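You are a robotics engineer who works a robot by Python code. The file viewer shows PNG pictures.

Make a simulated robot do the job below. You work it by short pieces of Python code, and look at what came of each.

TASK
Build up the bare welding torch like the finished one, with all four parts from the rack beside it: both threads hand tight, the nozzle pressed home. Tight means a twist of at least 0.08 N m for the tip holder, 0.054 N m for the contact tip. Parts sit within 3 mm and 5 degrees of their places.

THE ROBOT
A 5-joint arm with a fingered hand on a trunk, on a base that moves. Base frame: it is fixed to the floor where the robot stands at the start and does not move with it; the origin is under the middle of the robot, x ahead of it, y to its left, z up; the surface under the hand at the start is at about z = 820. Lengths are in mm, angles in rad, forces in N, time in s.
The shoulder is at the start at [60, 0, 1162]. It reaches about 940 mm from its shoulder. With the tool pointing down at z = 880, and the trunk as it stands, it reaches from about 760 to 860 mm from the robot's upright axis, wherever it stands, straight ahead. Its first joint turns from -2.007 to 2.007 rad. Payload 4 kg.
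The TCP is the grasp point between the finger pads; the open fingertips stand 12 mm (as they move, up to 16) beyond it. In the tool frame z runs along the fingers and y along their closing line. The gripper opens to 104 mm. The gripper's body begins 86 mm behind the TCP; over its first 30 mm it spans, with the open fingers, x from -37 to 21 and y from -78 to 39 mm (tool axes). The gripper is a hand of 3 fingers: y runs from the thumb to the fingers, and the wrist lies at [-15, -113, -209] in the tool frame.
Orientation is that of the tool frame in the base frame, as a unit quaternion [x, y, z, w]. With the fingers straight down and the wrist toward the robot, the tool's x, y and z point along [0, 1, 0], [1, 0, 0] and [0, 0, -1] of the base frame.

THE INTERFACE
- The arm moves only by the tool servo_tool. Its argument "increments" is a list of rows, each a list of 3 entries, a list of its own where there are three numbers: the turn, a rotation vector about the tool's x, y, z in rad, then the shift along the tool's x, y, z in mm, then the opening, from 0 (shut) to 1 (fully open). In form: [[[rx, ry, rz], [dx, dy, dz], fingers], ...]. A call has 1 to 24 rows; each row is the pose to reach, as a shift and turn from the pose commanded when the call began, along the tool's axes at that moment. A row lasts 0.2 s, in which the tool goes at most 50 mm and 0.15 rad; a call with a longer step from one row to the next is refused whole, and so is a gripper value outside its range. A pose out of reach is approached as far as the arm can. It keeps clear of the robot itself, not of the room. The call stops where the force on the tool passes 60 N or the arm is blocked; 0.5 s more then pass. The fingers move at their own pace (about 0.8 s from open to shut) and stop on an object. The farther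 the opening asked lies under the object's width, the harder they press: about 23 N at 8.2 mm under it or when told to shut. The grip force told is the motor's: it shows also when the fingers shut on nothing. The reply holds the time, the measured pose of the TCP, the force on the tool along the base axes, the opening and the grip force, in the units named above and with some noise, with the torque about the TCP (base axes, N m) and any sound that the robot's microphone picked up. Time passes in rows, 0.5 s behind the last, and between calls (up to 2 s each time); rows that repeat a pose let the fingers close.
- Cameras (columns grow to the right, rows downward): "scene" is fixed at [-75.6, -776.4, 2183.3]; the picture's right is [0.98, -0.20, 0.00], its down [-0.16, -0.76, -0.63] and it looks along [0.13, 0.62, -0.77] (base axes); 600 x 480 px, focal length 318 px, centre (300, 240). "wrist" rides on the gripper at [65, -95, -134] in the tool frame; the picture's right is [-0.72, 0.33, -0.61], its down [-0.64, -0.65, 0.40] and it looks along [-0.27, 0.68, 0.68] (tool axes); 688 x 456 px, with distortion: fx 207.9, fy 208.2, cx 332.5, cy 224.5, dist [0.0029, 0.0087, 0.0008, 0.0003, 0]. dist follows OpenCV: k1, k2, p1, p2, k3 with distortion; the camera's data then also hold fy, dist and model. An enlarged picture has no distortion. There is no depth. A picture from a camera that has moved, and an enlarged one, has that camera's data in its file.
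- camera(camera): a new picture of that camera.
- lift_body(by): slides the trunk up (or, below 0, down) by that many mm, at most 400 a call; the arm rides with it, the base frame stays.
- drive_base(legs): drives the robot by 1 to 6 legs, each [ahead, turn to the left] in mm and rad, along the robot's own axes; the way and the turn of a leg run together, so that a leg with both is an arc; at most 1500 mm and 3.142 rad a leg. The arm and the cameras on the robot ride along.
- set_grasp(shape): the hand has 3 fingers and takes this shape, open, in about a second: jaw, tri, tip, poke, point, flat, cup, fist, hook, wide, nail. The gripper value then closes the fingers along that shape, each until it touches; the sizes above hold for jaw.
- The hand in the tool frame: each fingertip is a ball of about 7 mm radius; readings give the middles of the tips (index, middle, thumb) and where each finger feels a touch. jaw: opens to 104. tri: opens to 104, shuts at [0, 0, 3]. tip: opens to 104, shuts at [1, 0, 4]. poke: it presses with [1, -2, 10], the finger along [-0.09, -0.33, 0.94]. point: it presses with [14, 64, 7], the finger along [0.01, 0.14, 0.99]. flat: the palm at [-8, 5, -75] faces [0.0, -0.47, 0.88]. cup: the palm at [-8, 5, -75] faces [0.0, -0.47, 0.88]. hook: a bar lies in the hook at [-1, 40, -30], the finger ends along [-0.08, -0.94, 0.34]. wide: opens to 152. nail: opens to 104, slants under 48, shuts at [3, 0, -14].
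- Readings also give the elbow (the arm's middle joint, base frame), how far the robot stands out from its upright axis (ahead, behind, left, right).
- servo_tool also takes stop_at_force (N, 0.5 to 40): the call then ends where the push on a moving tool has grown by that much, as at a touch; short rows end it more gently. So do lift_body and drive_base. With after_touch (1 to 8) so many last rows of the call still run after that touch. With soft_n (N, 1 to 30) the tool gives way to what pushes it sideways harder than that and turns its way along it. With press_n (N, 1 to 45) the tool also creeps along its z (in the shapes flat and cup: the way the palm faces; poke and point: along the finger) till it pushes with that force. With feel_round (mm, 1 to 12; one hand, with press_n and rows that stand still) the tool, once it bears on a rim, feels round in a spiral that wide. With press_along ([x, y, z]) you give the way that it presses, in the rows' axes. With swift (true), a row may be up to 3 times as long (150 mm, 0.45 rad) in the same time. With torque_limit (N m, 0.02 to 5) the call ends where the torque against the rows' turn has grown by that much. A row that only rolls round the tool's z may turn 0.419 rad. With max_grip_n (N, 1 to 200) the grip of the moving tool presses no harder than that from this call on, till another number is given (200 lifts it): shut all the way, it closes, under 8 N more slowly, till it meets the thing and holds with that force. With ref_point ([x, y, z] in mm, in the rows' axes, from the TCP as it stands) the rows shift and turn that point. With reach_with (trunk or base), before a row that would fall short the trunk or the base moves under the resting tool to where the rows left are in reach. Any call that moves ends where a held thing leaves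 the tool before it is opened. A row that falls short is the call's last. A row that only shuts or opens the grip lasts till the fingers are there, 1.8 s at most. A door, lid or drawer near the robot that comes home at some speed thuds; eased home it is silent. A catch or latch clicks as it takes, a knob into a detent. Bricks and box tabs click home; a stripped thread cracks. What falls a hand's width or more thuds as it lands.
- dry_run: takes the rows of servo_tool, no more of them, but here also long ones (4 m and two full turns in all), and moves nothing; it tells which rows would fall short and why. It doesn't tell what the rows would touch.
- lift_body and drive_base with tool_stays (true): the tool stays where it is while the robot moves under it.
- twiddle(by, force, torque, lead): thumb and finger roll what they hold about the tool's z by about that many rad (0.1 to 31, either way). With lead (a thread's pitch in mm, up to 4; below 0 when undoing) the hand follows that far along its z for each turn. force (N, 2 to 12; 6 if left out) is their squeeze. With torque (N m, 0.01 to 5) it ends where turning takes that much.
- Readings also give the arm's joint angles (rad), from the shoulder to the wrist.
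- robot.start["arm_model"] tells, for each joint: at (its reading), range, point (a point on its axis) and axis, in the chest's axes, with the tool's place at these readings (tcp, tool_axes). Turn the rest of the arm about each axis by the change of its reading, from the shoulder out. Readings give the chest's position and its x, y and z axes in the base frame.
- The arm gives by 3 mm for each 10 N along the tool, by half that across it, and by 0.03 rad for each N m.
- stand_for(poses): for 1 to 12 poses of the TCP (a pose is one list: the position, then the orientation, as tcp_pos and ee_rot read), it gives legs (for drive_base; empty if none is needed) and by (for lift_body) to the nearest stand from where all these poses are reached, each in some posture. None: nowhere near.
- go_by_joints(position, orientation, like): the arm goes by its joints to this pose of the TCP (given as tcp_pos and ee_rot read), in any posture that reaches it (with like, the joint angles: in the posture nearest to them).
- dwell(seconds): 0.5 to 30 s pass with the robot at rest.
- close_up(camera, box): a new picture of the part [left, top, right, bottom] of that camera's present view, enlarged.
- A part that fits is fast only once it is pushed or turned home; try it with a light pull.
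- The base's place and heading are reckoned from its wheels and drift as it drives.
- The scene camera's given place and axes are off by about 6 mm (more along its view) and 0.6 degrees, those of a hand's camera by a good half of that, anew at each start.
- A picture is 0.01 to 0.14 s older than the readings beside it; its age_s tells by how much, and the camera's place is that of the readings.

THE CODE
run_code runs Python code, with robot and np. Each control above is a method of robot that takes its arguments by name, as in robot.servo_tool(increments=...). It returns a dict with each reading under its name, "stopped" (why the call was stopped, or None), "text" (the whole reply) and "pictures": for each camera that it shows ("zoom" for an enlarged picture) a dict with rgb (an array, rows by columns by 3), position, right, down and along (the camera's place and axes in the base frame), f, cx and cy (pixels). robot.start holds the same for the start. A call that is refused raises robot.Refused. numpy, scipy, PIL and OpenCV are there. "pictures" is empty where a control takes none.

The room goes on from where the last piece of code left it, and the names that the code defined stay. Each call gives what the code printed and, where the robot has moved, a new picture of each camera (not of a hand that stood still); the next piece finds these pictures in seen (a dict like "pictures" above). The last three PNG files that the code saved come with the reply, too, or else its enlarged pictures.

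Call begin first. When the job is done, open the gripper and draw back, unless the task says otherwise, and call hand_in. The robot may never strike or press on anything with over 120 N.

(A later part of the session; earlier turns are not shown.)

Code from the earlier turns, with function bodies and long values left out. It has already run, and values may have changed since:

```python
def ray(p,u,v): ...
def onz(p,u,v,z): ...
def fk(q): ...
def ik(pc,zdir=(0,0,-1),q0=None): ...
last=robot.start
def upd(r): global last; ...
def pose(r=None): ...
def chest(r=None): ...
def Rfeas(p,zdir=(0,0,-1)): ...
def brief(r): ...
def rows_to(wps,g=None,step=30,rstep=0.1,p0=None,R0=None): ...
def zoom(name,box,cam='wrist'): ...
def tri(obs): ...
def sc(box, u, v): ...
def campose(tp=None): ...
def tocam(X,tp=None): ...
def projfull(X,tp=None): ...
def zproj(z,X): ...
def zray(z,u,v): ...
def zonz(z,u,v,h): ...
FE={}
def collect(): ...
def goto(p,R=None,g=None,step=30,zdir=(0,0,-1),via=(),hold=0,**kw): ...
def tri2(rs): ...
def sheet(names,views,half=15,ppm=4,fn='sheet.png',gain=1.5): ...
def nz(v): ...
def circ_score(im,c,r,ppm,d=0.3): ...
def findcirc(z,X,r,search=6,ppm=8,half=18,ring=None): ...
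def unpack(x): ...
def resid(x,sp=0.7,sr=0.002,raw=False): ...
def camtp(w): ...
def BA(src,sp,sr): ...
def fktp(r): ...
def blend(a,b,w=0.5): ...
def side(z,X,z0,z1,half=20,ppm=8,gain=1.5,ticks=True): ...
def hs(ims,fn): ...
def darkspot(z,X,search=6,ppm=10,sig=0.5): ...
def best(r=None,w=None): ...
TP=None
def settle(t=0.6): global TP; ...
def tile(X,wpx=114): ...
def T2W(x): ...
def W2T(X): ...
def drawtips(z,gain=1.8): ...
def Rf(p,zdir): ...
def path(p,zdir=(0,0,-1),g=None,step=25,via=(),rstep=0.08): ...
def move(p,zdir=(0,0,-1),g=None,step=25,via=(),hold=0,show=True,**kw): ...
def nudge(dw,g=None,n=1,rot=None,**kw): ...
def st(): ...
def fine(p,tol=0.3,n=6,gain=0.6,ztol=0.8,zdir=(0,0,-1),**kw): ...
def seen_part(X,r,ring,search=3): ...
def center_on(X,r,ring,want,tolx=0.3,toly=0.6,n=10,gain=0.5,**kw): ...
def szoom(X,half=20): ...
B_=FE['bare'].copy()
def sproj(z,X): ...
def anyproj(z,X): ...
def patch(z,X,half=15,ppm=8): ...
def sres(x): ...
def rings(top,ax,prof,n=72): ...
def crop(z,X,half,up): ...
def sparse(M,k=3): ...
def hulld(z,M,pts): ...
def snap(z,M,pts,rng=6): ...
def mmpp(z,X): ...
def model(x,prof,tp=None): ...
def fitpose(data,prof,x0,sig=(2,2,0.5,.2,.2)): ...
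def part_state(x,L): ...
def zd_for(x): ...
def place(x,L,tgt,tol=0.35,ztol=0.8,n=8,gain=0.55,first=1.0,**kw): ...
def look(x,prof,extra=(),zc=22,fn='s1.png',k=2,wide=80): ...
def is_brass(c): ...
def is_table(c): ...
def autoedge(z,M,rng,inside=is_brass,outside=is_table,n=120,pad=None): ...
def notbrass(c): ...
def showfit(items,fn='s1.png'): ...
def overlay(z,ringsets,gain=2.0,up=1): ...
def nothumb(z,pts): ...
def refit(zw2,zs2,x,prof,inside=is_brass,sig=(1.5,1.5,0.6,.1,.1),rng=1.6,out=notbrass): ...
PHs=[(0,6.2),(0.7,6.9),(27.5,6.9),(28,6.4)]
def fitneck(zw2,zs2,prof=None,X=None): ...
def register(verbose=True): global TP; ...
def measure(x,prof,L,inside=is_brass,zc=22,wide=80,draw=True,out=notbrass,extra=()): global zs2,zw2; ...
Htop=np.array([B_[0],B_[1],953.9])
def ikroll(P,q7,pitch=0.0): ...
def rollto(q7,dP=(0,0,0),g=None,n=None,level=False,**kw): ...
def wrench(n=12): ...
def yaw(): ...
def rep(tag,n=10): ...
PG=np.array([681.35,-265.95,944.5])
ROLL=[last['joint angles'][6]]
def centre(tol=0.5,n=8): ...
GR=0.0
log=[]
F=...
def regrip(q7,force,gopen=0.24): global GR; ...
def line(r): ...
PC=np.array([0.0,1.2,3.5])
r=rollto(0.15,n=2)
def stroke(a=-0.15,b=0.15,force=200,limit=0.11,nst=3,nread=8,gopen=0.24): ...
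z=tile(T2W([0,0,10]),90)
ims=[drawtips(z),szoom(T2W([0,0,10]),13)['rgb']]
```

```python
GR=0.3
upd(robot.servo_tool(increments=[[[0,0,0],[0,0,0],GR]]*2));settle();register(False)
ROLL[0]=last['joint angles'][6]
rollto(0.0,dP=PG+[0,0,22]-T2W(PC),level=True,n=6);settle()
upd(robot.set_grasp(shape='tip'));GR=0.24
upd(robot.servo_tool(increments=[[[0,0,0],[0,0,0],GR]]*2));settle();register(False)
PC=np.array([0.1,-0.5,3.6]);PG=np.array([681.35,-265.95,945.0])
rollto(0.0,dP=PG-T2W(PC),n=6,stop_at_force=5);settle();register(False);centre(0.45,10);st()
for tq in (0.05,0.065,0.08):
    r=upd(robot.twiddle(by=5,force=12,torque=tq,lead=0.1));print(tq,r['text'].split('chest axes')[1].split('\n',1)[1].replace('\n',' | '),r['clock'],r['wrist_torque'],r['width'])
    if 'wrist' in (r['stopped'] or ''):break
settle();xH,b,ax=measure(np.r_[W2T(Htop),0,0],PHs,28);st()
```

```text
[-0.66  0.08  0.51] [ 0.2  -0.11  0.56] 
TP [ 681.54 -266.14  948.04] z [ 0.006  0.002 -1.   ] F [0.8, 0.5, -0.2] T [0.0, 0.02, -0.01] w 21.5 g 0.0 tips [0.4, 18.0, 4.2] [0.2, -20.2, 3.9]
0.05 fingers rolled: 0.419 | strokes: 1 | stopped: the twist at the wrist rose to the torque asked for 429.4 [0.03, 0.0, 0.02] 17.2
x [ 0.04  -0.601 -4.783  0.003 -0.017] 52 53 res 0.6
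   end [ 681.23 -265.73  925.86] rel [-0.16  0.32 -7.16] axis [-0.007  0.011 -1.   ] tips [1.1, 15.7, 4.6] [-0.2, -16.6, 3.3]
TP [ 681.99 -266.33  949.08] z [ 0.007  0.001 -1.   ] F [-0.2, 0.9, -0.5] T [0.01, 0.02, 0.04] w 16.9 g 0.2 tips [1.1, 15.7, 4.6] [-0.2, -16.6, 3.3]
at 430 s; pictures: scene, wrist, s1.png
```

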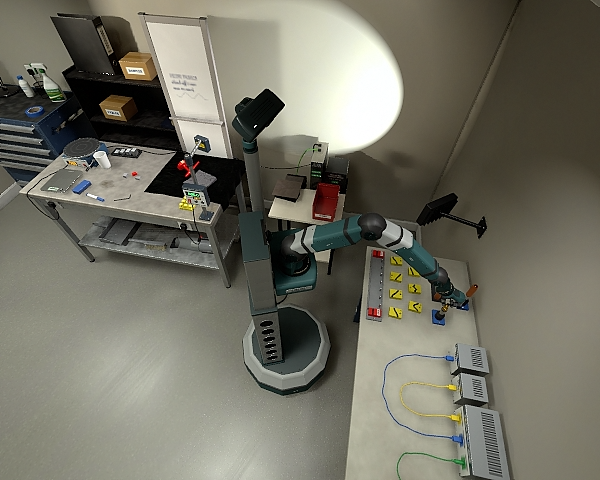

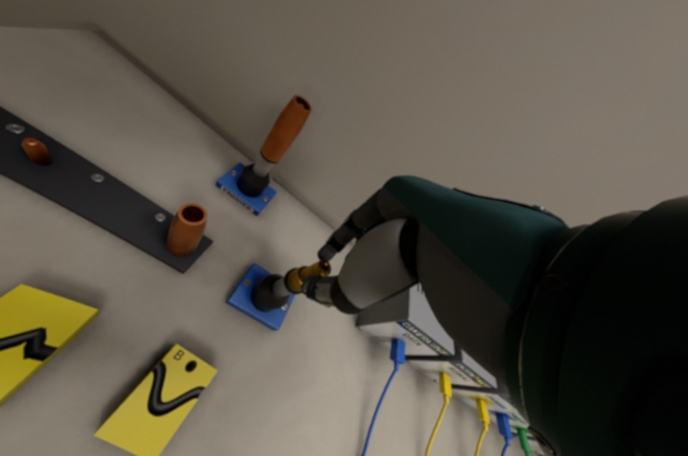

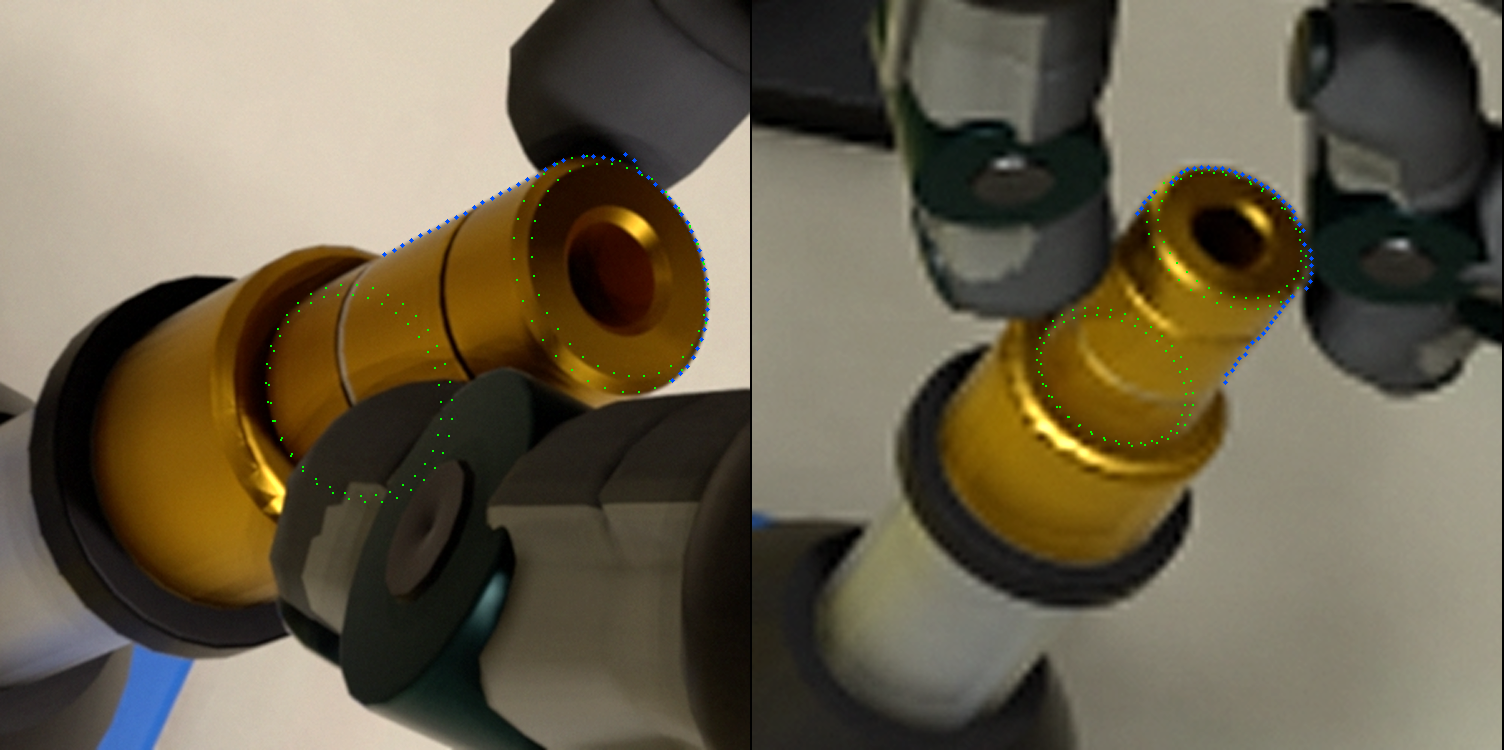

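```python
def tw(by,force,tq,lead=0.1):
    r=upd(robot.twiddle(by=by,force=force,torque=tq,lead=lead));print(tq,r['text'].split('chest axes')[1].split('\n',1)[1].replace('\n',' | '),r['clock'],r['wrist_torque'],r['width'],r.get('sound',''));return r
for tq in (0.065,0.075,0.085,0.095):
    r=tw(5,12,tq)
    if 'rose to' not in r['text']:break
settle();xH,b,ax=measure(xH,PHs,28);st()
```

```text
0.065 fingers rolled: 0.436 | strokes: 1 | stopped: the twist at the wrist rose to the torque asked for 435.0 [0.0, 0.0, -0.01] 16.2 
0.075 fingers rolled: 0.75 | strokes: 2 | stopped: the wrist has no room to roll 448.0 [0.04, -0.03, 0.01] 6.2 
x [ 0.118 -0.264 -4.914 -0.013 -0.004] 40 45 res 0.48
   end [ 681.31 -266.13  925.87] rel [-0.07 -0.07 -7.16] axis [-0.002 -0.009 -1.   ] tips [0.5, 9.8, 3.6] [0.0, -11.7, 2.2]
TP [ 681.61 -266.09  948.95] z [ 0.007  0.002 -1.   ] F [-0.3, -0.3, -0.1] T [-0.01, -0.02, 0.0] w 6.3 g 23.2 tips [0.5, 9.8, 3.6] [0.0, -11.7, 2.2]
at 449 s; pictures: scene, wrist, s1.png
```

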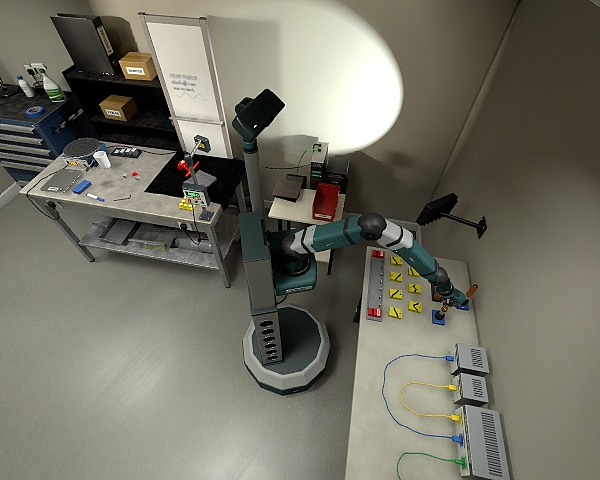

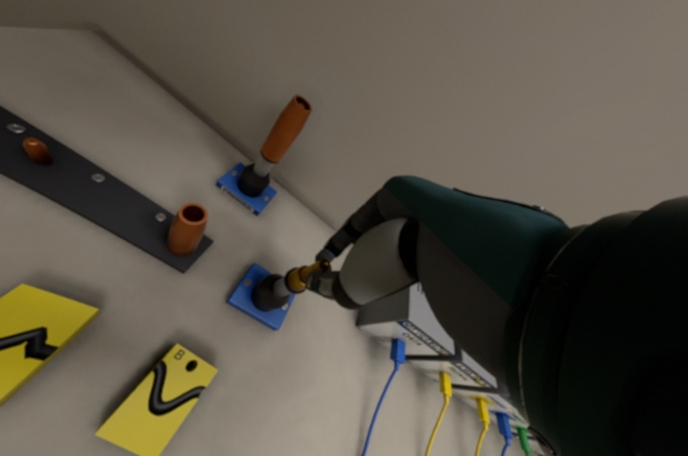

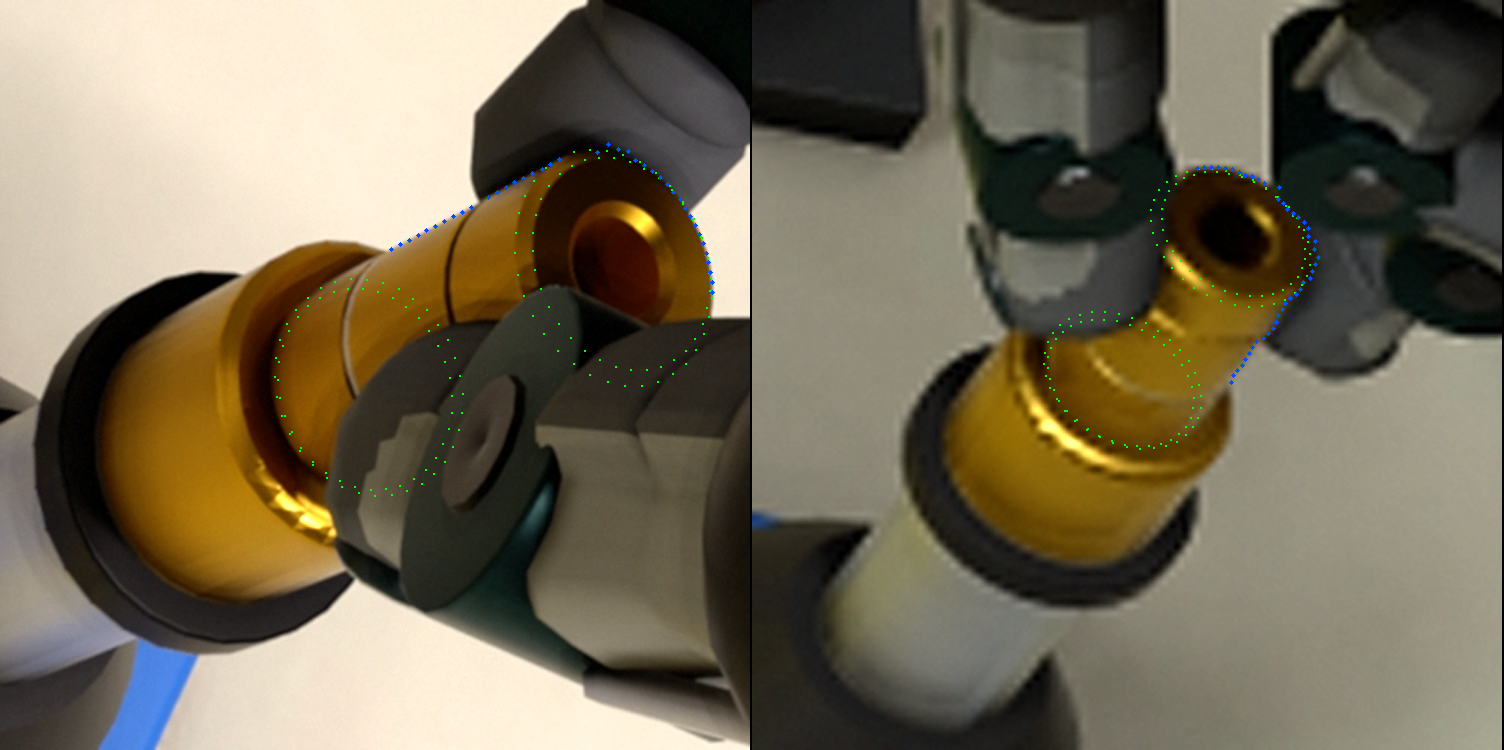

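```python
GR=0.0;ROLL[0]=last['joint angles'][6]
F=np.zeros(3)
for k in range(7):
    r=rollto(ROLL[0]+0.07,n=1,dP=np.clip(F*0.1,-0.6,0.6));line(r)
    F,T,S=wrench(3);print('    mean F',F.round(1),'T',T.round(3),last['fingertips'][0],last['fingertips'][2],last.get('touch'))
    ft=last['fingertips']
    if T[2]>0.115 or abs(ft[2][0])>4.5 or abs(ft[0][0])>4.5 or np.linalg.norm(F)>10:break
F,T,S=wrench(8);print(F,T)
settle();z=tile(T2W([0,0,10]),90);ims=[drawtips(z),szoom(T2W([0,0,10]),13)['rgb']];hs(ims,'s1.png')
```

```text
t 449.8 q7 0.075 F [-0.8, -0.7, 2.5] T [0.02, -0.01, 0.0] g 22.7 tips [[0.5, 9.8, 3.6], [-8.4, -2.1, -58.0], [-2.3, -12.5, 2.7]]  
    mean F [-0.2 -0.7  2.2] T [-0.03  -0.003  0.027] [0.5, 9.8, 3.6] [0.2, -11.9, 2.3] [[-0.3, 6.2, 3.8], None, [-0.1, -6.8, 3.2]]
t 452.0 q7 0.145 F [0.2, -0.4, 0.7] T [0.02, -0.03, 0.01] g 12.2 tips [[1.3, 10.3, 4.6], [-8.4, -2.1, -58.0], [0.2, -11.9, 2.3]]  
    mean F [7.3 5.7 0.3] T [ 0.007 -0.007  0.02 ] [1.8, 3.8, 3.1] [7.1, 2.4, -1.2] [[1.4, 2.3, 1.9], None, None]
[14.351  9.107 -0.066] [ 0.011 -0.025  0.013]
at 458 s; pictures: scene, wrist, s1.png
```

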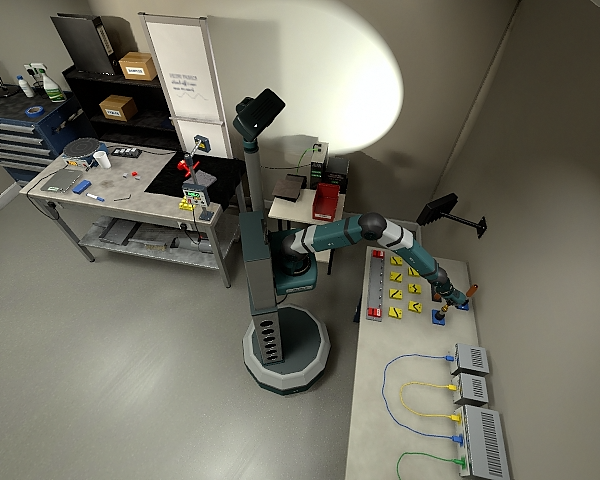

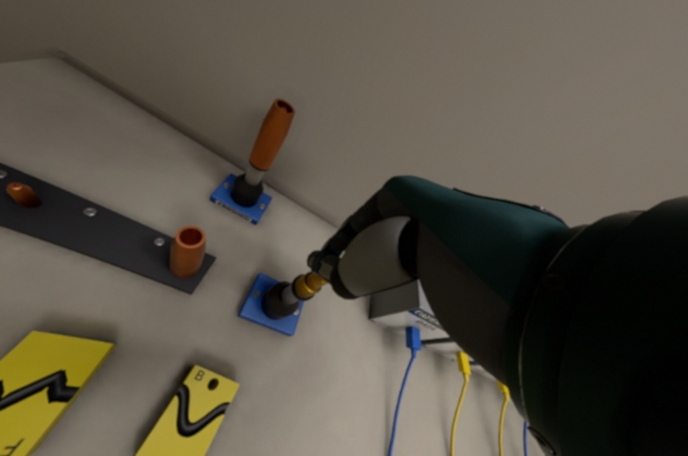

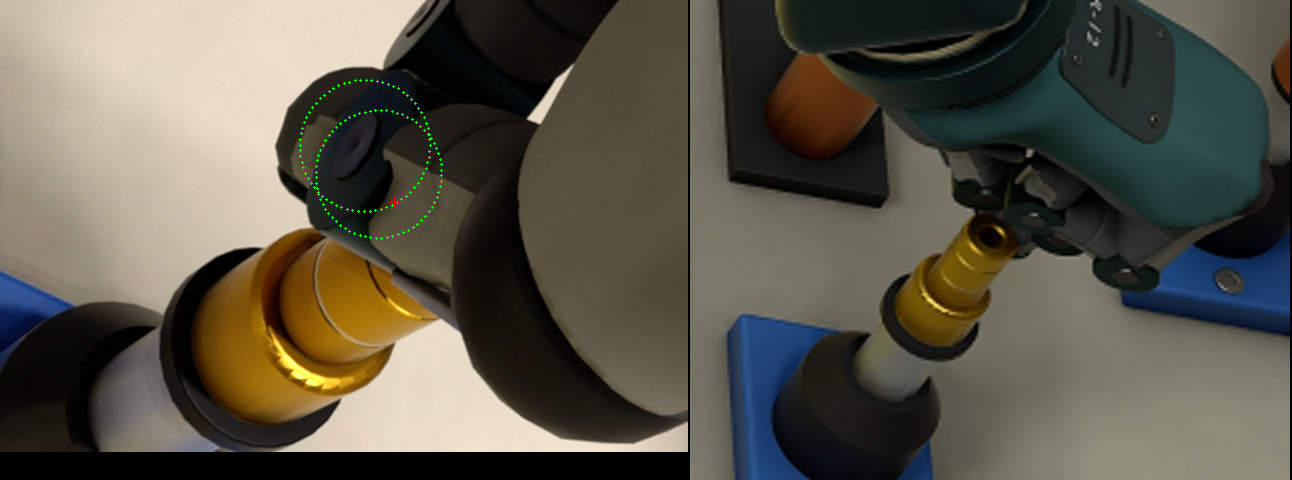

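```python
register();print(W2T([B_[0],B_[1],945]));st()
R=TP[1]
nudge(R@np.array([3,2.5,0]),n=2,max_grip_n=3);st()
nudge(R@np.array([2,0,0])+[0,0,28],n=7,stop_at_force=10);st()
GR=0.3
ROLL[0]=last['joint angles'][6]
rollto(0.0,dP=np.array([B_[0],B_[1],972])-T2W(PC),n=6,level=True);settle();register();st()
for sh in ('nail','jaw','tri'):
    r=upd(robot.set_grasp(shape=sh))
    for g in (0.25,0.12,0.0):
        r=upd(robot.servo_tool(increments=[[[0,0,0],[0,0,0],g]]*3,max_grip_n=8));print(sh,g,r['width'],r['fingertips'],r['gripper_force'])
    r=upd(robot.servo_tool(increments=[[[0,0,0],[0,0,0],0.25]]*3))
settle();xH,b,ax=measure(np.r_[W2T(Htop),0,0],PHs,28,zc=35)
```

```text
reg ['r2', 'r3', 'b1', 'f1', 'f2', 'noz', 'fin'] [-0.093 -0.542  0.378] [-0.613  0.26  -0.585] res 0.9
[-5.961 -2.331  2.215]
TP [ 686.35 -262.35  947.74] z [ 0.05   0.072 -0.996] F [14.8, 8.8, 0.8] T [0.0, -0.01, -0.02] w 3.7 g 22.9 tips [1.8, 3.8, 3.1] [6.8, 2.2, -1.8]
TP [ 687.04 -262.59  949.23] z [ 0.051  0.074 -0.996] F [6.6, 4.4, 1.6] T [0.03, -0.04, -0.03] w 0.8 g 3.6 tips [1.0, 6.1, 3.2] [7.4, 0.2, 0.7]
STOP stopped in row 7: the held thing left the tool; the commanded pose is now the measured one [0.2, -0.9, -0.6]
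TP [ 686.45 -263.78  967.57] z [ 0.048  0.076 -0.996] F [0.6, -0.7, 0.3] T [-0.02, 0.03, 0.01] w 0.0 g 2.6 tips [0.5, 5.1, 4.0] [2.1, -4.1, 1.7]
reg ['r1', 'r2', 'r3', 'b1', 'f1', 'f2', 'noz', 'fin'] [-0.453  0.208  0.005] [ 0.395  0.296 -0.526] res 0.8
TP [ 681.17 -267.28  975.25] z [ 0.004  0.001 -1.   ] F [-0.3, -0.3, 0.3] T [-0.02, 0.03, 0.02] w 30.8 g 0.1 tips [0.1, 21.9, 3.7] [0.7, -22.8, 3.3]
nail 0.25 26.3 [[2.1, 19.9, -14.3], [-9.0, -3.7, -47.4], [2.3, -21.0, -15.2]] 0.0
nail 0.12 13.4 [[3.1, 13.8, -13.6], [-9.0, -3.7, -47.4], [2.7, -13.7, -15.4]] 0.1
nail 0.0 0.3 [[4.4, 2.9, -13.4], [-7.2, -3.5, -51.9], [2.7, -8.1, -15.4]] 7.8
jaw 0.25 26.4 [[5.7, 16.5, 3.2], [-11.7, 18.2, 3.3], [1.1, -19.0, 1.6]] 0.1
jaw 0.12 10.5 [[5.3, 12.9, 4.0], [-10.9, 13.2, 4.2], [0.6, -14.1, 2.4]] 0.0
jaw 0.0 0.0 [[6.1, 5.2, 4.9], [-10.7, 1.1, 3.9], [0.1, -4.2, 3.3]] 8.0
tri 0.25 23.7 [[8.0, 19.5, 4.4], [-8.9, 20.4, 5.3], [-0.1, -21.0, 3.6]] 0.1
tri 0.12 10.1 [[8.0, 12.6, 3.4], [-9.1, 13.1, 3.9], [0.0, -14.6, 2.9]] 0.0
tri 0.0 0.0 [[9.2, 4.2, 3.7], [-8.9, 3.4, 2.3], [-0.4, -4.2, 2.7]] 8.1
x [ 1.28  -0.456 21.33  -0.003  0.004] 42 71 res 0.41
   end [ 681.53 -265.99  925.96] rel [ 0.14  0.07 -7.06] axis [ 0.006 -0.003 -1.   ] tips [9.0, 20.0, 3.9] [0.4, -20.7, 3.7]
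at 487 s; pictures: scene, wrist, s1.png
```

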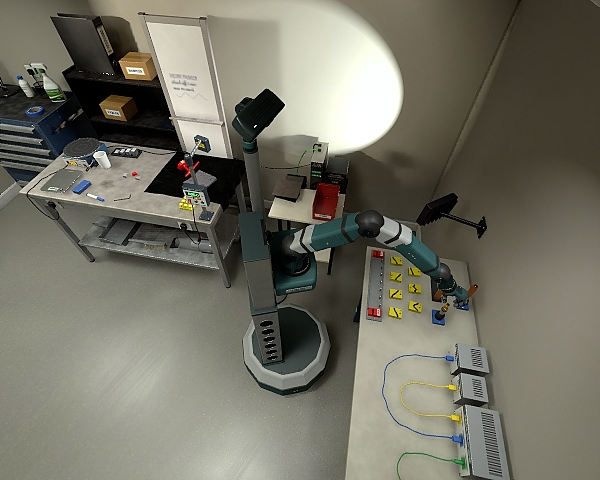

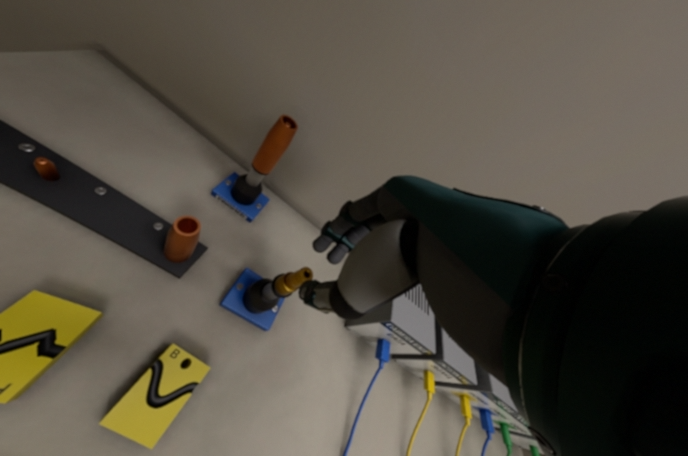

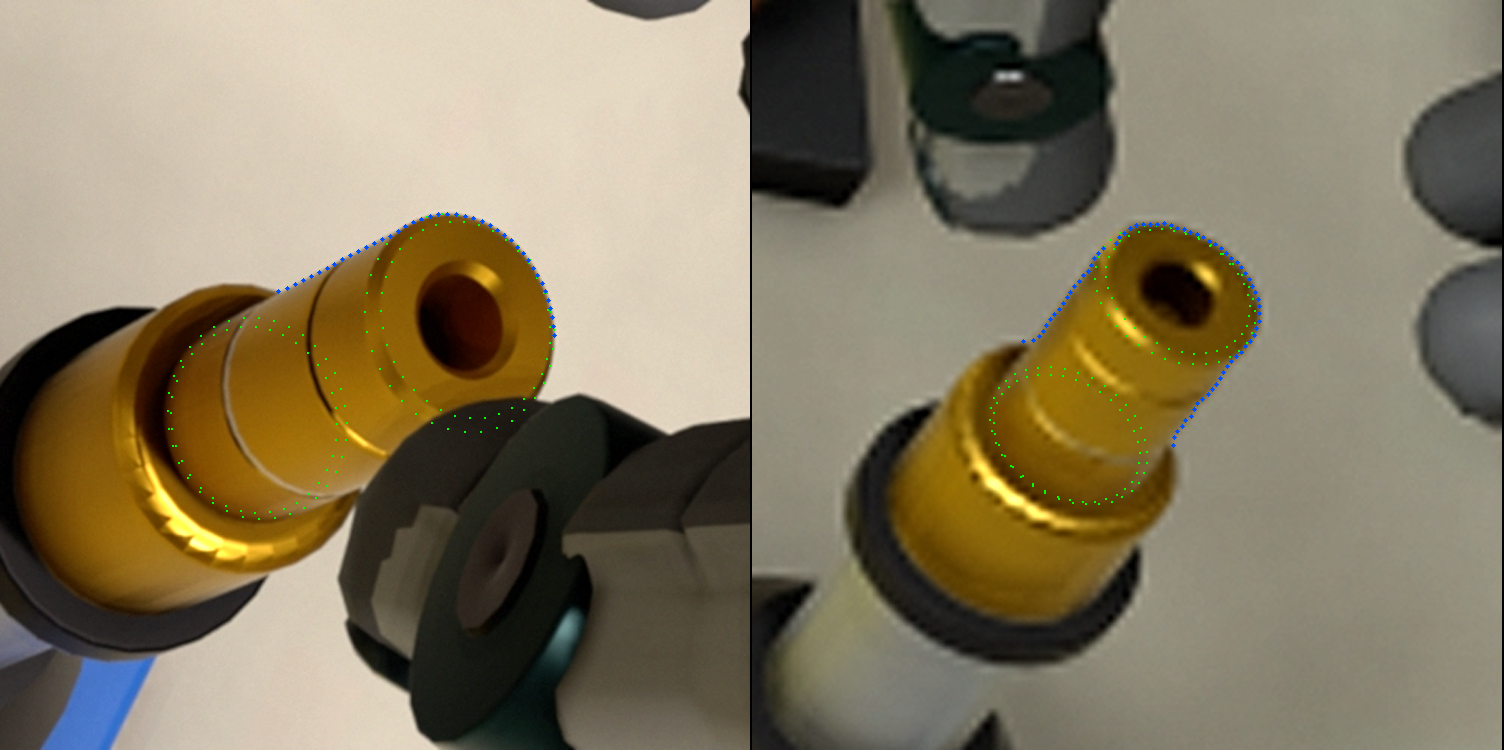

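```python
GR=0.24
PC=np.array([-4.4,-0.4,3.3]);PG=np.array([681.35,-265.95,944.0]);ROLL[0]=last['joint angles'][6]
e=PG-T2W(PC);rollto(0.0,dP=[e[0],e[1],0],n=2);settle();register(False)
rollto(0.0,dP=PG-T2W(PC),n=7,stop_at_force=5);settle();register(False);centre(0.5,10);st()
def sq(force,n=5):
    r=upd(robot.servo_tool(increments=[[[0,0,0],[0,0,0],0.0]],max_grip_n=force));line(r)
    F,T,S=wrench(n);p,R=fktp(last);Tz=T[2]-np.cross(np.r_[B_[:2]-p[:2],0]/1000,F)[2]
    print('   F',F.round(1),'T',T.round(3),'Tz %.3f'%Tz,'g',last['gripper_force'],last['fingertips'],last.get('touch'));return Tz,F
GR=0.0
for f in (8,13,18):
    Tz,F=sq(f)
    if Tz>0.11 or np.linalg.norm(F)>10:break
settle();z=tile(T2W([0,0,10]),90);ims=[drawtips(z),szoom(T2W([0,0,10]),13)['rgb']];hs(ims,'s1.png')
```

```text
[-0.44 -1.24 -0.37] [-0.19  0.17 -0.3 ] 
TP [ 683.69 -262.26  947.6 ] z [ 0.003 -0.001 -1.   ] F [0.1, 0.9, 0.5] T [0.01, -0.02, 0.01] w 26.8 g 0.1 tips [9.0, 20.0, 3.9] [0.7, -20.4, 3.2]
t 493.4 q7 0.0 F [-0.2, -1.6, -0.2] T [0.03, -0.04, 0.04] g 3.7 tips [[7.6, 3.3, 2.9], [-7.4, 10.6, 4.2], [0.0, -11.7, 2.0]]  
   F [ 0.6 -0.4 -0.1] T [-0.022 -0.014  0.018] Tz 0.015 g 3.5 [[7.9, 4.7, 3.0], [-8.8, 10.2, 5.0], [-0.1, -13.9, 2.8]] [None, [-7.4, 5.1, 4.2], [-2.8, -7.1, 3.5]]
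t 496.5 q7 0.0 F [-0.1, 0.8, 0.2] T [-0.04, 0.0, 0.02] g 6.2 tips [[8.0, 3.0, 3.0], [-8.8, 10.2, 5.0], [0.2, -13.1, 2.7]]  
   F [-0.1  0.5  0.3] T [-0.01  -0.004  0.024] Tz 0.026 g 9.4 [[8.0, 0.7, 2.7], [-9.1, 9.6, 4.1], [-0.4, -12.1, 3.9]] [[2.5, 0.1, 1.7], [-7.3, 5.6, 4.9], [-2.4, -7.5, 2.9]]
t 499.6 q7 0.0 F [-0.7, 1.0, -1.2] T [-0.01, -0.01, 0.0] g 12.4 tips [[7.1, 0.7, 1.9], [-9.2, 10.3, 3.9], [-0.4, -12.1, 3.9]]  
   F [-0.7  0.9 -0.1] T [-0.014 -0.014  0.024] Tz 0.029 g 13.0 [[8.4, 1.2, 1.8], [-6.8, 11.0, 5.7], [0.0, -12.4, 3.4]] [[2.1, 0.0, 2.0], [-5.8, 5.5, 5.5], [-2.2, -7.6, 2.3]]
at 503 s; pictures: scene, wrist, s1.png
```

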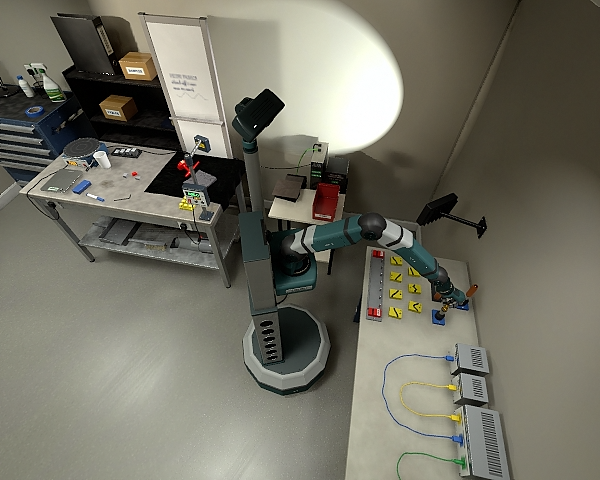

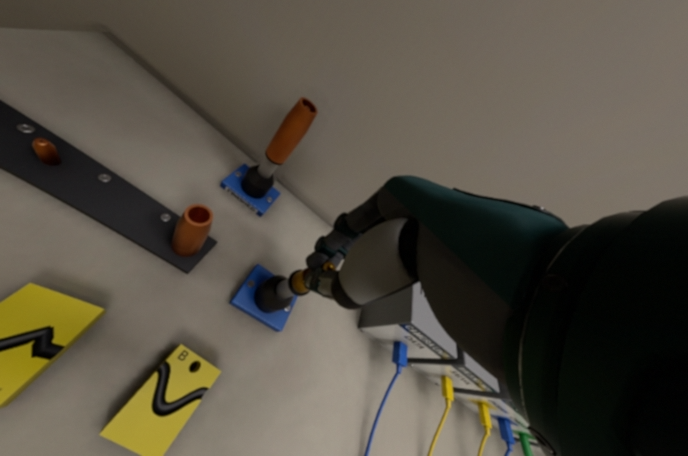

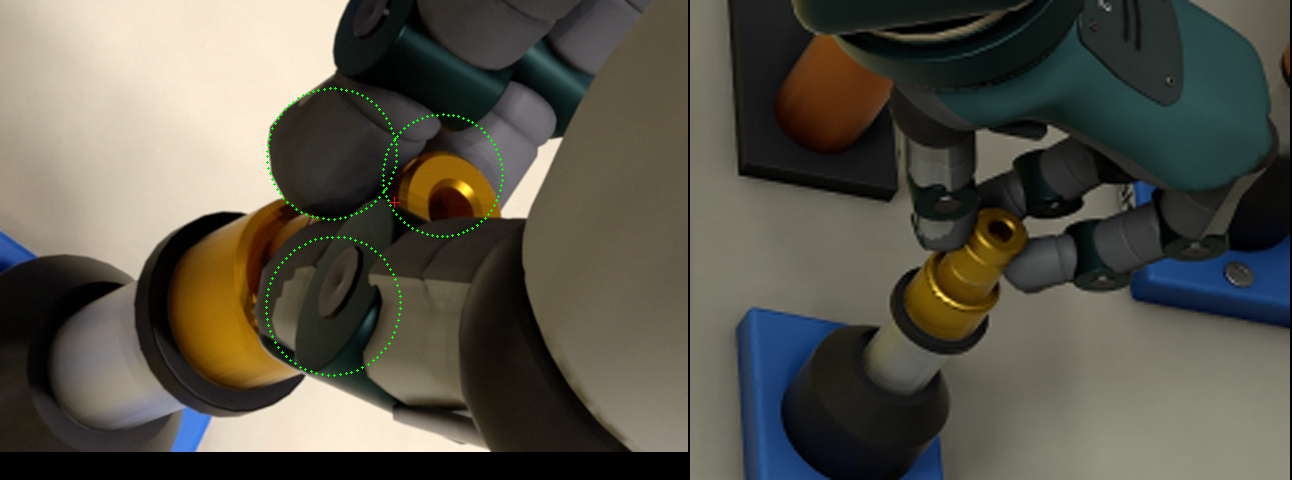

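```python
Tz,F=sq(200,4)
def rd(tag,n=4):
    F,T,S=wrench(n);p,R=fktp(last);Tz=T[2]-np.cross(np.r_[B_[:2]-p[:2],0]/1000,F)[2]
    print(tag,'Ft',(R.T@F).round(1),'T',T.round(3),'Tz %.3f'%Tz,'g',last['gripper_force'],last['fingertips'],last.get('touch'));return Tz,F
for k in range(6):
    r=rollto(ROLL[0]+0.06,n=1,dP=np.clip(F*0.1,-0.6,0.6))
    Tz,F=rd('q7 %.2f Tz0 %.2f'%(ROLL[0],r['wrist_torque'][2]))
    if Tz>0.115 or np.linalg.norm(F)>10:break
settle();z=tile(T2W([0,0,10]),90);ims=[drawtips(z),szoom(T2W([0,0,10]),13)['rgb']];hs(ims,'s1.png')
```

```text
t 503.4 q7 0.0 F [0.0, 0.6, -0.5] T [-0.06, -0.02, 0.01] g 17.5 tips [[7.2, 0.1, 1.4], [-5.0, 10.5, 4.4], [0.7, -11.0, 2.5]]  
   F [-3.4  1.   0.3] T [-0.055 -0.025 -0.02 ] Tz -0.005 g 22.6 [[6.0, -4.8, 1.0], [-10.3, 10.2, 3.4], [1.7, -9.2, 2.2]] [[3.2, -1.4, 6.0], [-8.3, 6.6, 4.8], [-1.1, -5.1, 2.2]]
q7 0.06 Tz0 -0.03 Ft [ 0.4 -2.8 -0.1] T [-0.06  -0.018 -0.08 ] Tz -0.073 g 22.8 [[7.3, -4.7, -0.4], [-6.5, 11.1, 3.8], [1.7, -9.2, 2.2]] [[3.6, -1.9, -1.2], [-5.7, 7.3, 4.5], [0.0, -5.9, 2.1]]
q7 0.12 Tz0 0.06 Ft [ 3.1 -1.  -0.1] T [-0.05  -0.03   0.015] Tz 0.017 g 23.1 [[5.8, -5.7, 0.8], [-9.4, 10.7, 3.6], [-0.8, -10.0, 2.3]] [[1.6, -0.6, -3.3], [-8.6, 7.3, 3.9], [-1.6, -6.0, 2.2]]
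q7 0.18 Tz0 0.07 Ft [ 5.3 -2.   0.3] T [-0.082 -0.038  0.017] Tz 0.022 g 22.8 [[6.1, -6.4, -1.0], [-8.3, 11.0, 3.6], [-0.8, -10.0, 2.3]] [[1.9, 0.0, -3.4], [-7.3, 7.4, 4.3], [-3.2, -6.7, 1.6]]
q7 0.24 Tz0 0.04 Ft [ 3.9 -2.   0.2] T [-0.065 -0.05   0.065] Tz 0.070 g 23.5 [[7.2, -4.7, -0.4], [-8.5, 11.3, 3.9], [-0.5, -10.0, 2.7]] [[1.4, -1.3, -3.8], [-8.4, 7.8, 3.6], [-2.5, -6.1, 2.6]]
q7 0.30 Tz0 0.14 Ft [2.3 1.1 0.4] T [-0.1   -0.073  0.095] Tz 0.084 g 22.9 [[7.9, -5.0, 1.7], [-8.5, 11.3, 3.9], [-0.5, -10.0, 2.7]] [[2.1, -2.2, -2.9], [-7.6, 6.4, 5.5], [-3.2, -5.4, 2.0]]
q7 0.36 Tz0 0.16 Ft [1.5 1.2 0.6] T [-0.09  -0.055  0.085] Tz 0.074 g 22.9 [[6.5, -5.7, -0.1], [-8.5, 11.3, 3.9], [-0.5, -10.0, 2.7]] [[2.7, -3.1, -2.2], [-9.0, 6.2, 5.0], [-2.5, -5.7, 1.8]]
at 522 s; pictures: scene, wrist, s1.png
```

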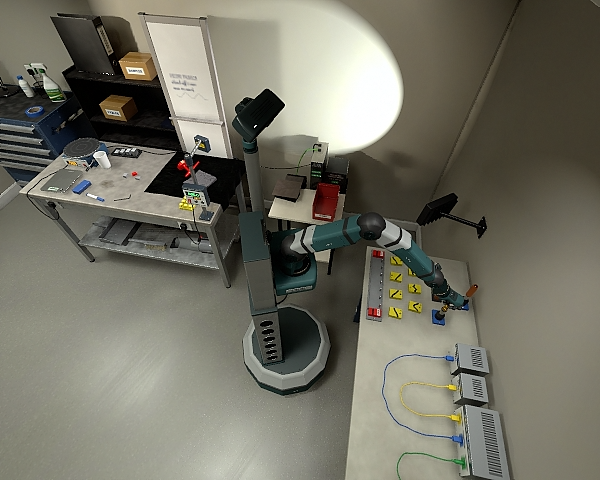

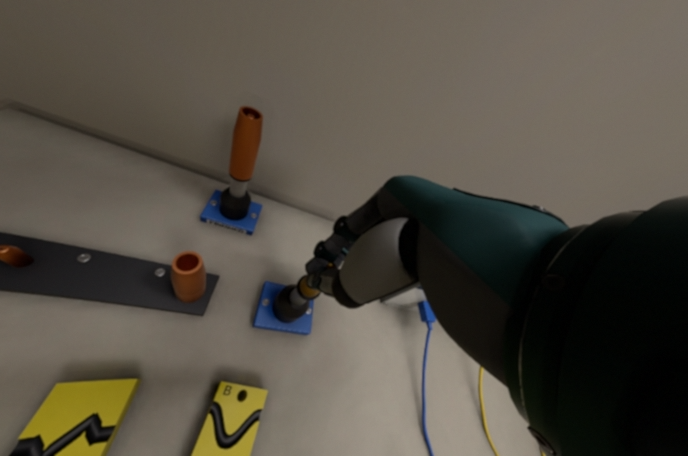

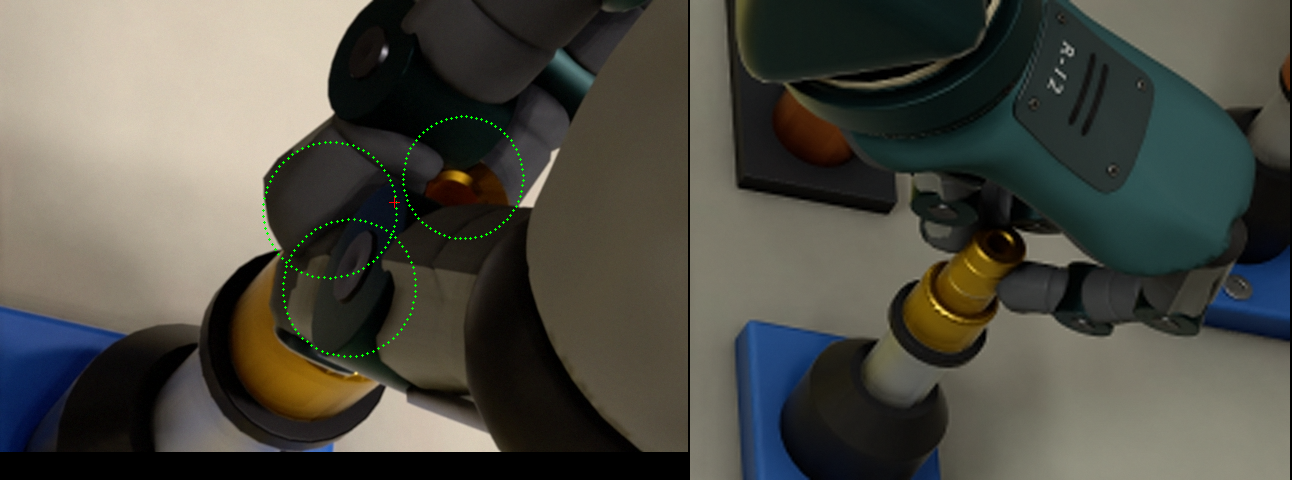

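```python
KNOWN=set(last.keys())|{'touch','mean force','joints allow a turn about the tool\'s z of','fingers rolled','strokes'}
def upd(r):
    global last
    last=r
    for k in r:
        if k not in KNOWN: print('NEW',k,r[k])
    return r
def series(n=10):
    o=[]
    for i in range(n):
        r=upd(robot.dwell(seconds=0.5));p,R=fktp(r);F=np.array(r['mean force'])
        o.append(r['wrist_torque'][2]-np.cross(np.r_[B_[:2]-p[:2],0]/1000,F)[2])
    print('  Tz',np.round(o,2),'mean %.3f'%np.mean(o),'Ft',(R.T@F).round(1),'g',r['gripper_force'],r['fingertips']);return np.array(o),F
o,F=series(4)
for k in range(2):
    r=rollto(ROLL[0]+0.05,n=1,dP=np.clip(F*0.1,-0.6,0.6));line(r)
    o,F=series(10)
    if o.mean()>0.1:break
print(last['text'])
```

```text
Tz [0.08 0.1  0.14 0.08] mean 0.101 Ft [0.5 1.6 0.3] g 23.0 [[6.5, -5.7, -0.1], [-8.5, 11.3, 3.9], [-0.5, -10.0, 2.7]]
t 524.8 q7 0.403 F [3.2, 0.4, -0.3] T [-0.11, -0.02, 0.11] g 22.7 tips [[6.5, -5.7, -0.1], [-8.5, 11.3, 3.9], [-0.5, -10.0, 2.7]]  
  Tz [0.04 0.04 0.03 0.02 0.03 0.03 0.07 0.05 0.03 0.05] mean 0.040 Ft [6.8 3.4 1.9] g 23.3 [[8.1, -4.0, 0.6], [-12.0, 10.3, 4.0], [2.8, -7.4, 1.2]]
t 530.4 q7 0.454 F [5.5, -0.1, -0.4] T [-0.1, -0.08, 0.06] g 22.9 tips [[8.1, -4.0, 0.6], [-12.0, 10.3, 4.0], [2.8, -7.4, 1.2]]  
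  Tz [-0.01  0.04  0.04  0.04  0.07  0.03  0.04  0.07  0.05  0.06] mean 0.043 Ft [ 4.5 11.8  0.1] g 23.2 [[7.8, 4.6, 4.4], [-14.4, 7.1, 3.6], [5.6, -0.5, -0.3]]
clock: 535.5
tcp_pos: [688.0, -263.9, 950.5]
ee_rot: [0.916, 0.374, 0.135, -0.051]
contact_force: [11.3, -5.3, 1.7]
mean force: [11.36, -5.44, 1.26]
wrist_torque: [-0.08, -0.08, 0.14]
width: 0.2
gripper_force: 23.2
shape: tri
fingertips: [[7.8, 4.6, 4.4], [-14.4, 7.1, 3.6], [5.6, -0.5, -0.3]]
touch: [-, [-13.3, 3.5, 5.1], -]
joint angles: [0.438, 0.799, 0.0, 1.56, 0.0, 0.072, 0.454]
elbow: [306.0, -115.1, 1372.6]
trunk travel left (down, up): [-675.0, 315.0]
robot x, y, heading: [0.3, 0.7, 0.003]
stands out: [712.0, 286.0, 326.0, 326.0]
chest position: [1.2, -0.8, 1162.1]
chest axes: [[1.0, 0.0, -0.0012], [0.0, 1.0, 0.0006], [0.0012, -0.0006, 1.0]]
at 535 s; pictures: scene, wrist
```

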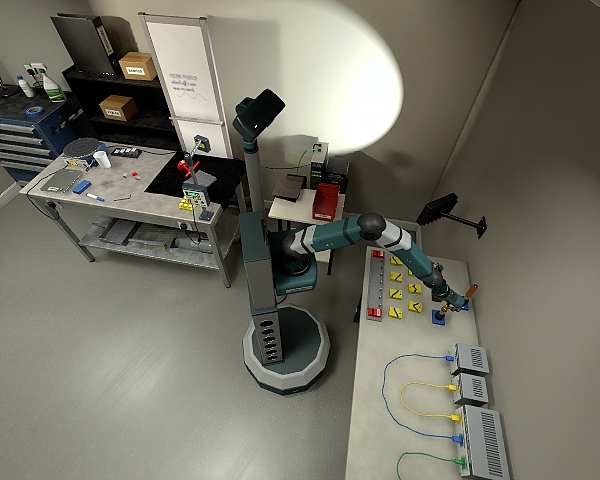

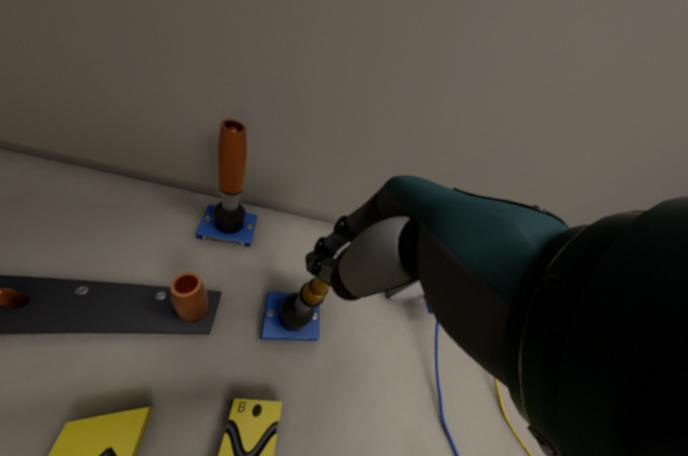

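```python
settle();register();print(W2T([B_[0],B_[1],944]))
for f in (12,5,2):
    r=upd(robot.servo_tool(increments=[[[0,0,0],[0,0,0],0.0]]*2,max_grip_n=f));line(r)
settle();register();h=W2T([B_[0],B_[1],944]);print(h)
R=TP[1];ex=nz(R[:,0]*[1,1,0]);ey=nz(R[:,1]*[1,1,0])
nudge(ex*max(0,14.5+h[0]),n=3);line(last)
GR=0.3
r=upd(robot.servo_tool(increments=[[[0,0,0],[0,0,0],GR]]*2));line(r);settle();register();print(W2T([B_[0],B_[1],944]))
nudge(np.array([0,0,30.]),n=6,stop_at_force=6)
ROLL[0]=last['joint angles'][6];PC=np.array([0.1,-0.5,3.6])
rollto(0.0,dP=np.array([B_[0],B_[1],980])-T2W(PC),n=8,level=True);settle();register();st()
xH,b,ax=measure(np.r_[W2T(Htop),0,0],PHs,28,zc=40)
```

```text
reg ['r2', 'r3', 'b1', 'f1', 'f2', 'noz', 'fin'] [ 0.237 -0.364 -0.311] [ 0.089  0.515 -1.074] res 0.7
[-9.112 -3.281  3.675]
t 536.9 q7 0.454 F [10.6, -4.2, 1.9] T [-0.06, 0.0, 0.02] g 12.9 tips [[8.9, 3.9, 5.4], [-7.6, 7.4, 6.0], [6.9, -0.8, 0.6]]  
t 537.6 q7 0.456 F [10.2, -4.1, 2.2] T [-0.02, 0.02, 0.0] g 6.1 tips [[9.9, 3.8, 5.1], [-8.7, 7.5, 4.1], [7.2, -2.3, 0.4]]  
t 538.2 q7 0.456 F [5.4, -3.2, 1.6] T [-0.08, 0.01, 0.01] g 2.6 tips [[9.2, 0.5, 4.2], [-8.5, 10.1, 6.1], [5.1, -7.0, 2.9]]  
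reg ['r2', 'r3', 'b1', 'f1', 'f2', 'noz'] [ 0.822 -0.179  0.799] [-0.131 -0.263 -0.056] res 0.6
[-7.039 -1.382  4.262]
NEW stopped in row 3 the held thing left the tool; the commanded pose is now the measured one
STOP stopped in row 3: the held thing left the tool; the commanded pose is now the measured one [3.0, -2.4, 0.2]
t 540.9 q7 0.456 F [2.6, -3.4, -0.1] T [-0.05, -0.03, 0.01] g 2.4 tips [[7.9, -2.0, 3.1], [-7.6, 8.2, 4.7], [0.7, -9.7, 2.4]]  
t 542.1 q7 0.457 F [-0.5, -0.2, -0.9] T [0.03, 0.04, 0.04] g 0.1 tips [[8.0, 23.8, 3.5], [-7.7, 22.6, 4.5], [0.4, -23.0, 2.8]]  
reg ['r2', 'r3', 'b1', 'f1', 'f2', 'noz'] [ 0.666 -0.228  1.106] [-0.322 -0.032 -0.167] res 0.5
[-13.378   0.031   1.419]
reg ['r1', 'r2', 'r3', 'b1', 'f1', 'f2', 'noz'] [ 0.293 -0.187  0.541] [ 0.114  0.06  -0.413] res 0.8
TP [ 682.38 -266.39  984.6 ] z [ 0.003 -0.003 -1.   ] F [0.3, 0.3, -0.1] T [-0.02, 0.02, 0.0] w 32.4 g 0.1 tips [8.0, 23.8, 3.5] [-0.1, -24.1, 3.5]
x [ 0.063 -1.3   30.705  0.002 -0.001] 42 69 res 0.53
   end [ 681.41 -265.94  925.92] rel [ 0.02  0.12 -7.1 ] axis [ 0.003 -0.001 -1.   ] tips [8.0, 23.8, 3.5] [-0.1, -24.1, 3.5]
at 548 s; pictures: scene, wrist, s1.png
```

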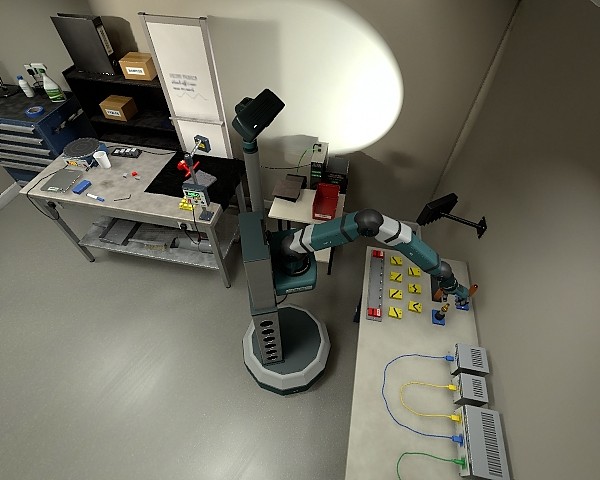

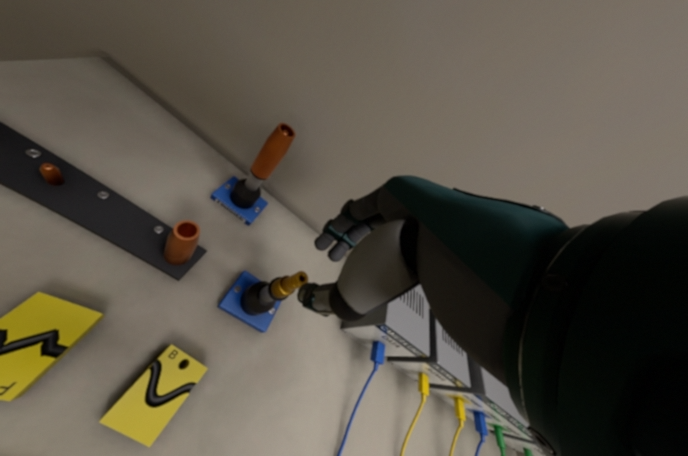

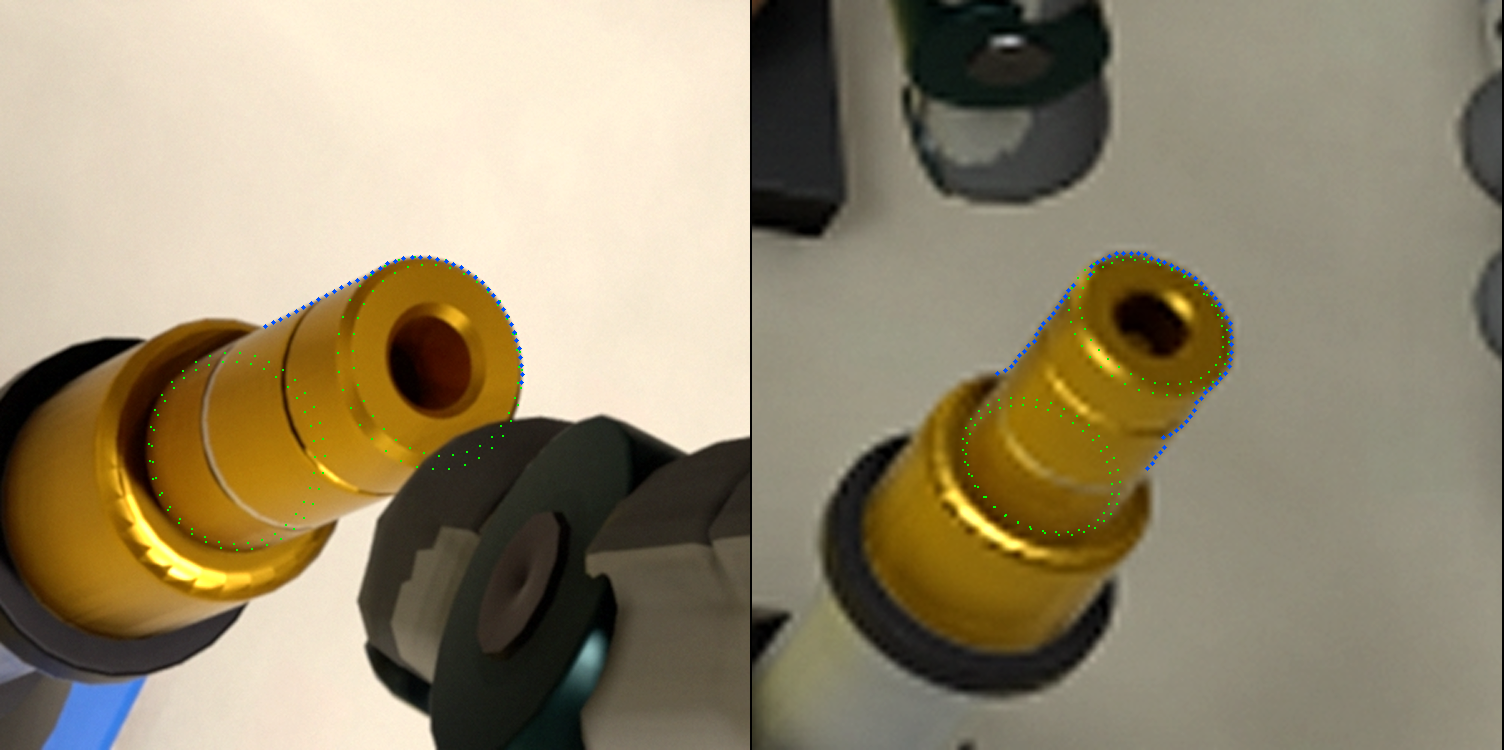

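```python
rollto(0.33,n=6);print(wrench(24))
rollto(0.0,n=6);settle()
upd(robot.set_grasp(shape='tip'));GR=0.32
upd(robot.servo_tool(increments=[[[0,0,0],[0,0,0],GR]]*2));settle()
D_=FE['diff'].copy()
move([D_[0],D_[1],950],via=[(700,-200,985),(770,-60,975)],step=25)
move([D_[0],D_[1],880],step=10,stop_at_force=6)
P_,rad,sc_,z=seen_part(D_,7.53,10.1);print(P_,W2T(P_),rad,sc_)
hs([drawtips(z),side(z,D_,815,865,ppm=9)],'s1.png')
```

```text
(array([ 0.009, -0.045, -0.053]), array([0.005, 0.001, 0.002]), array([0.016, 0.018, 0.02 ]))
at [792.22   1.19 949.33] err [-0.23  0.33 -0.67] z [-0.003  0.003 -1.   ] F [-0.6, 0.2, 0.2] w 33.6 g 0.0
at [792.98   1.06 881.51] err [0.53 0.2  1.51] z [-0.004 -0.002 -1.   ] F [0.0, -0.4, 0.1] w 33.6 g 0.1
[791.864   0.792 848.564] [-0.229 -0.971 32.949] [7.33  9.769] 8.729093024087604
at 574 s; pictures: scene, wrist, s1.png
```

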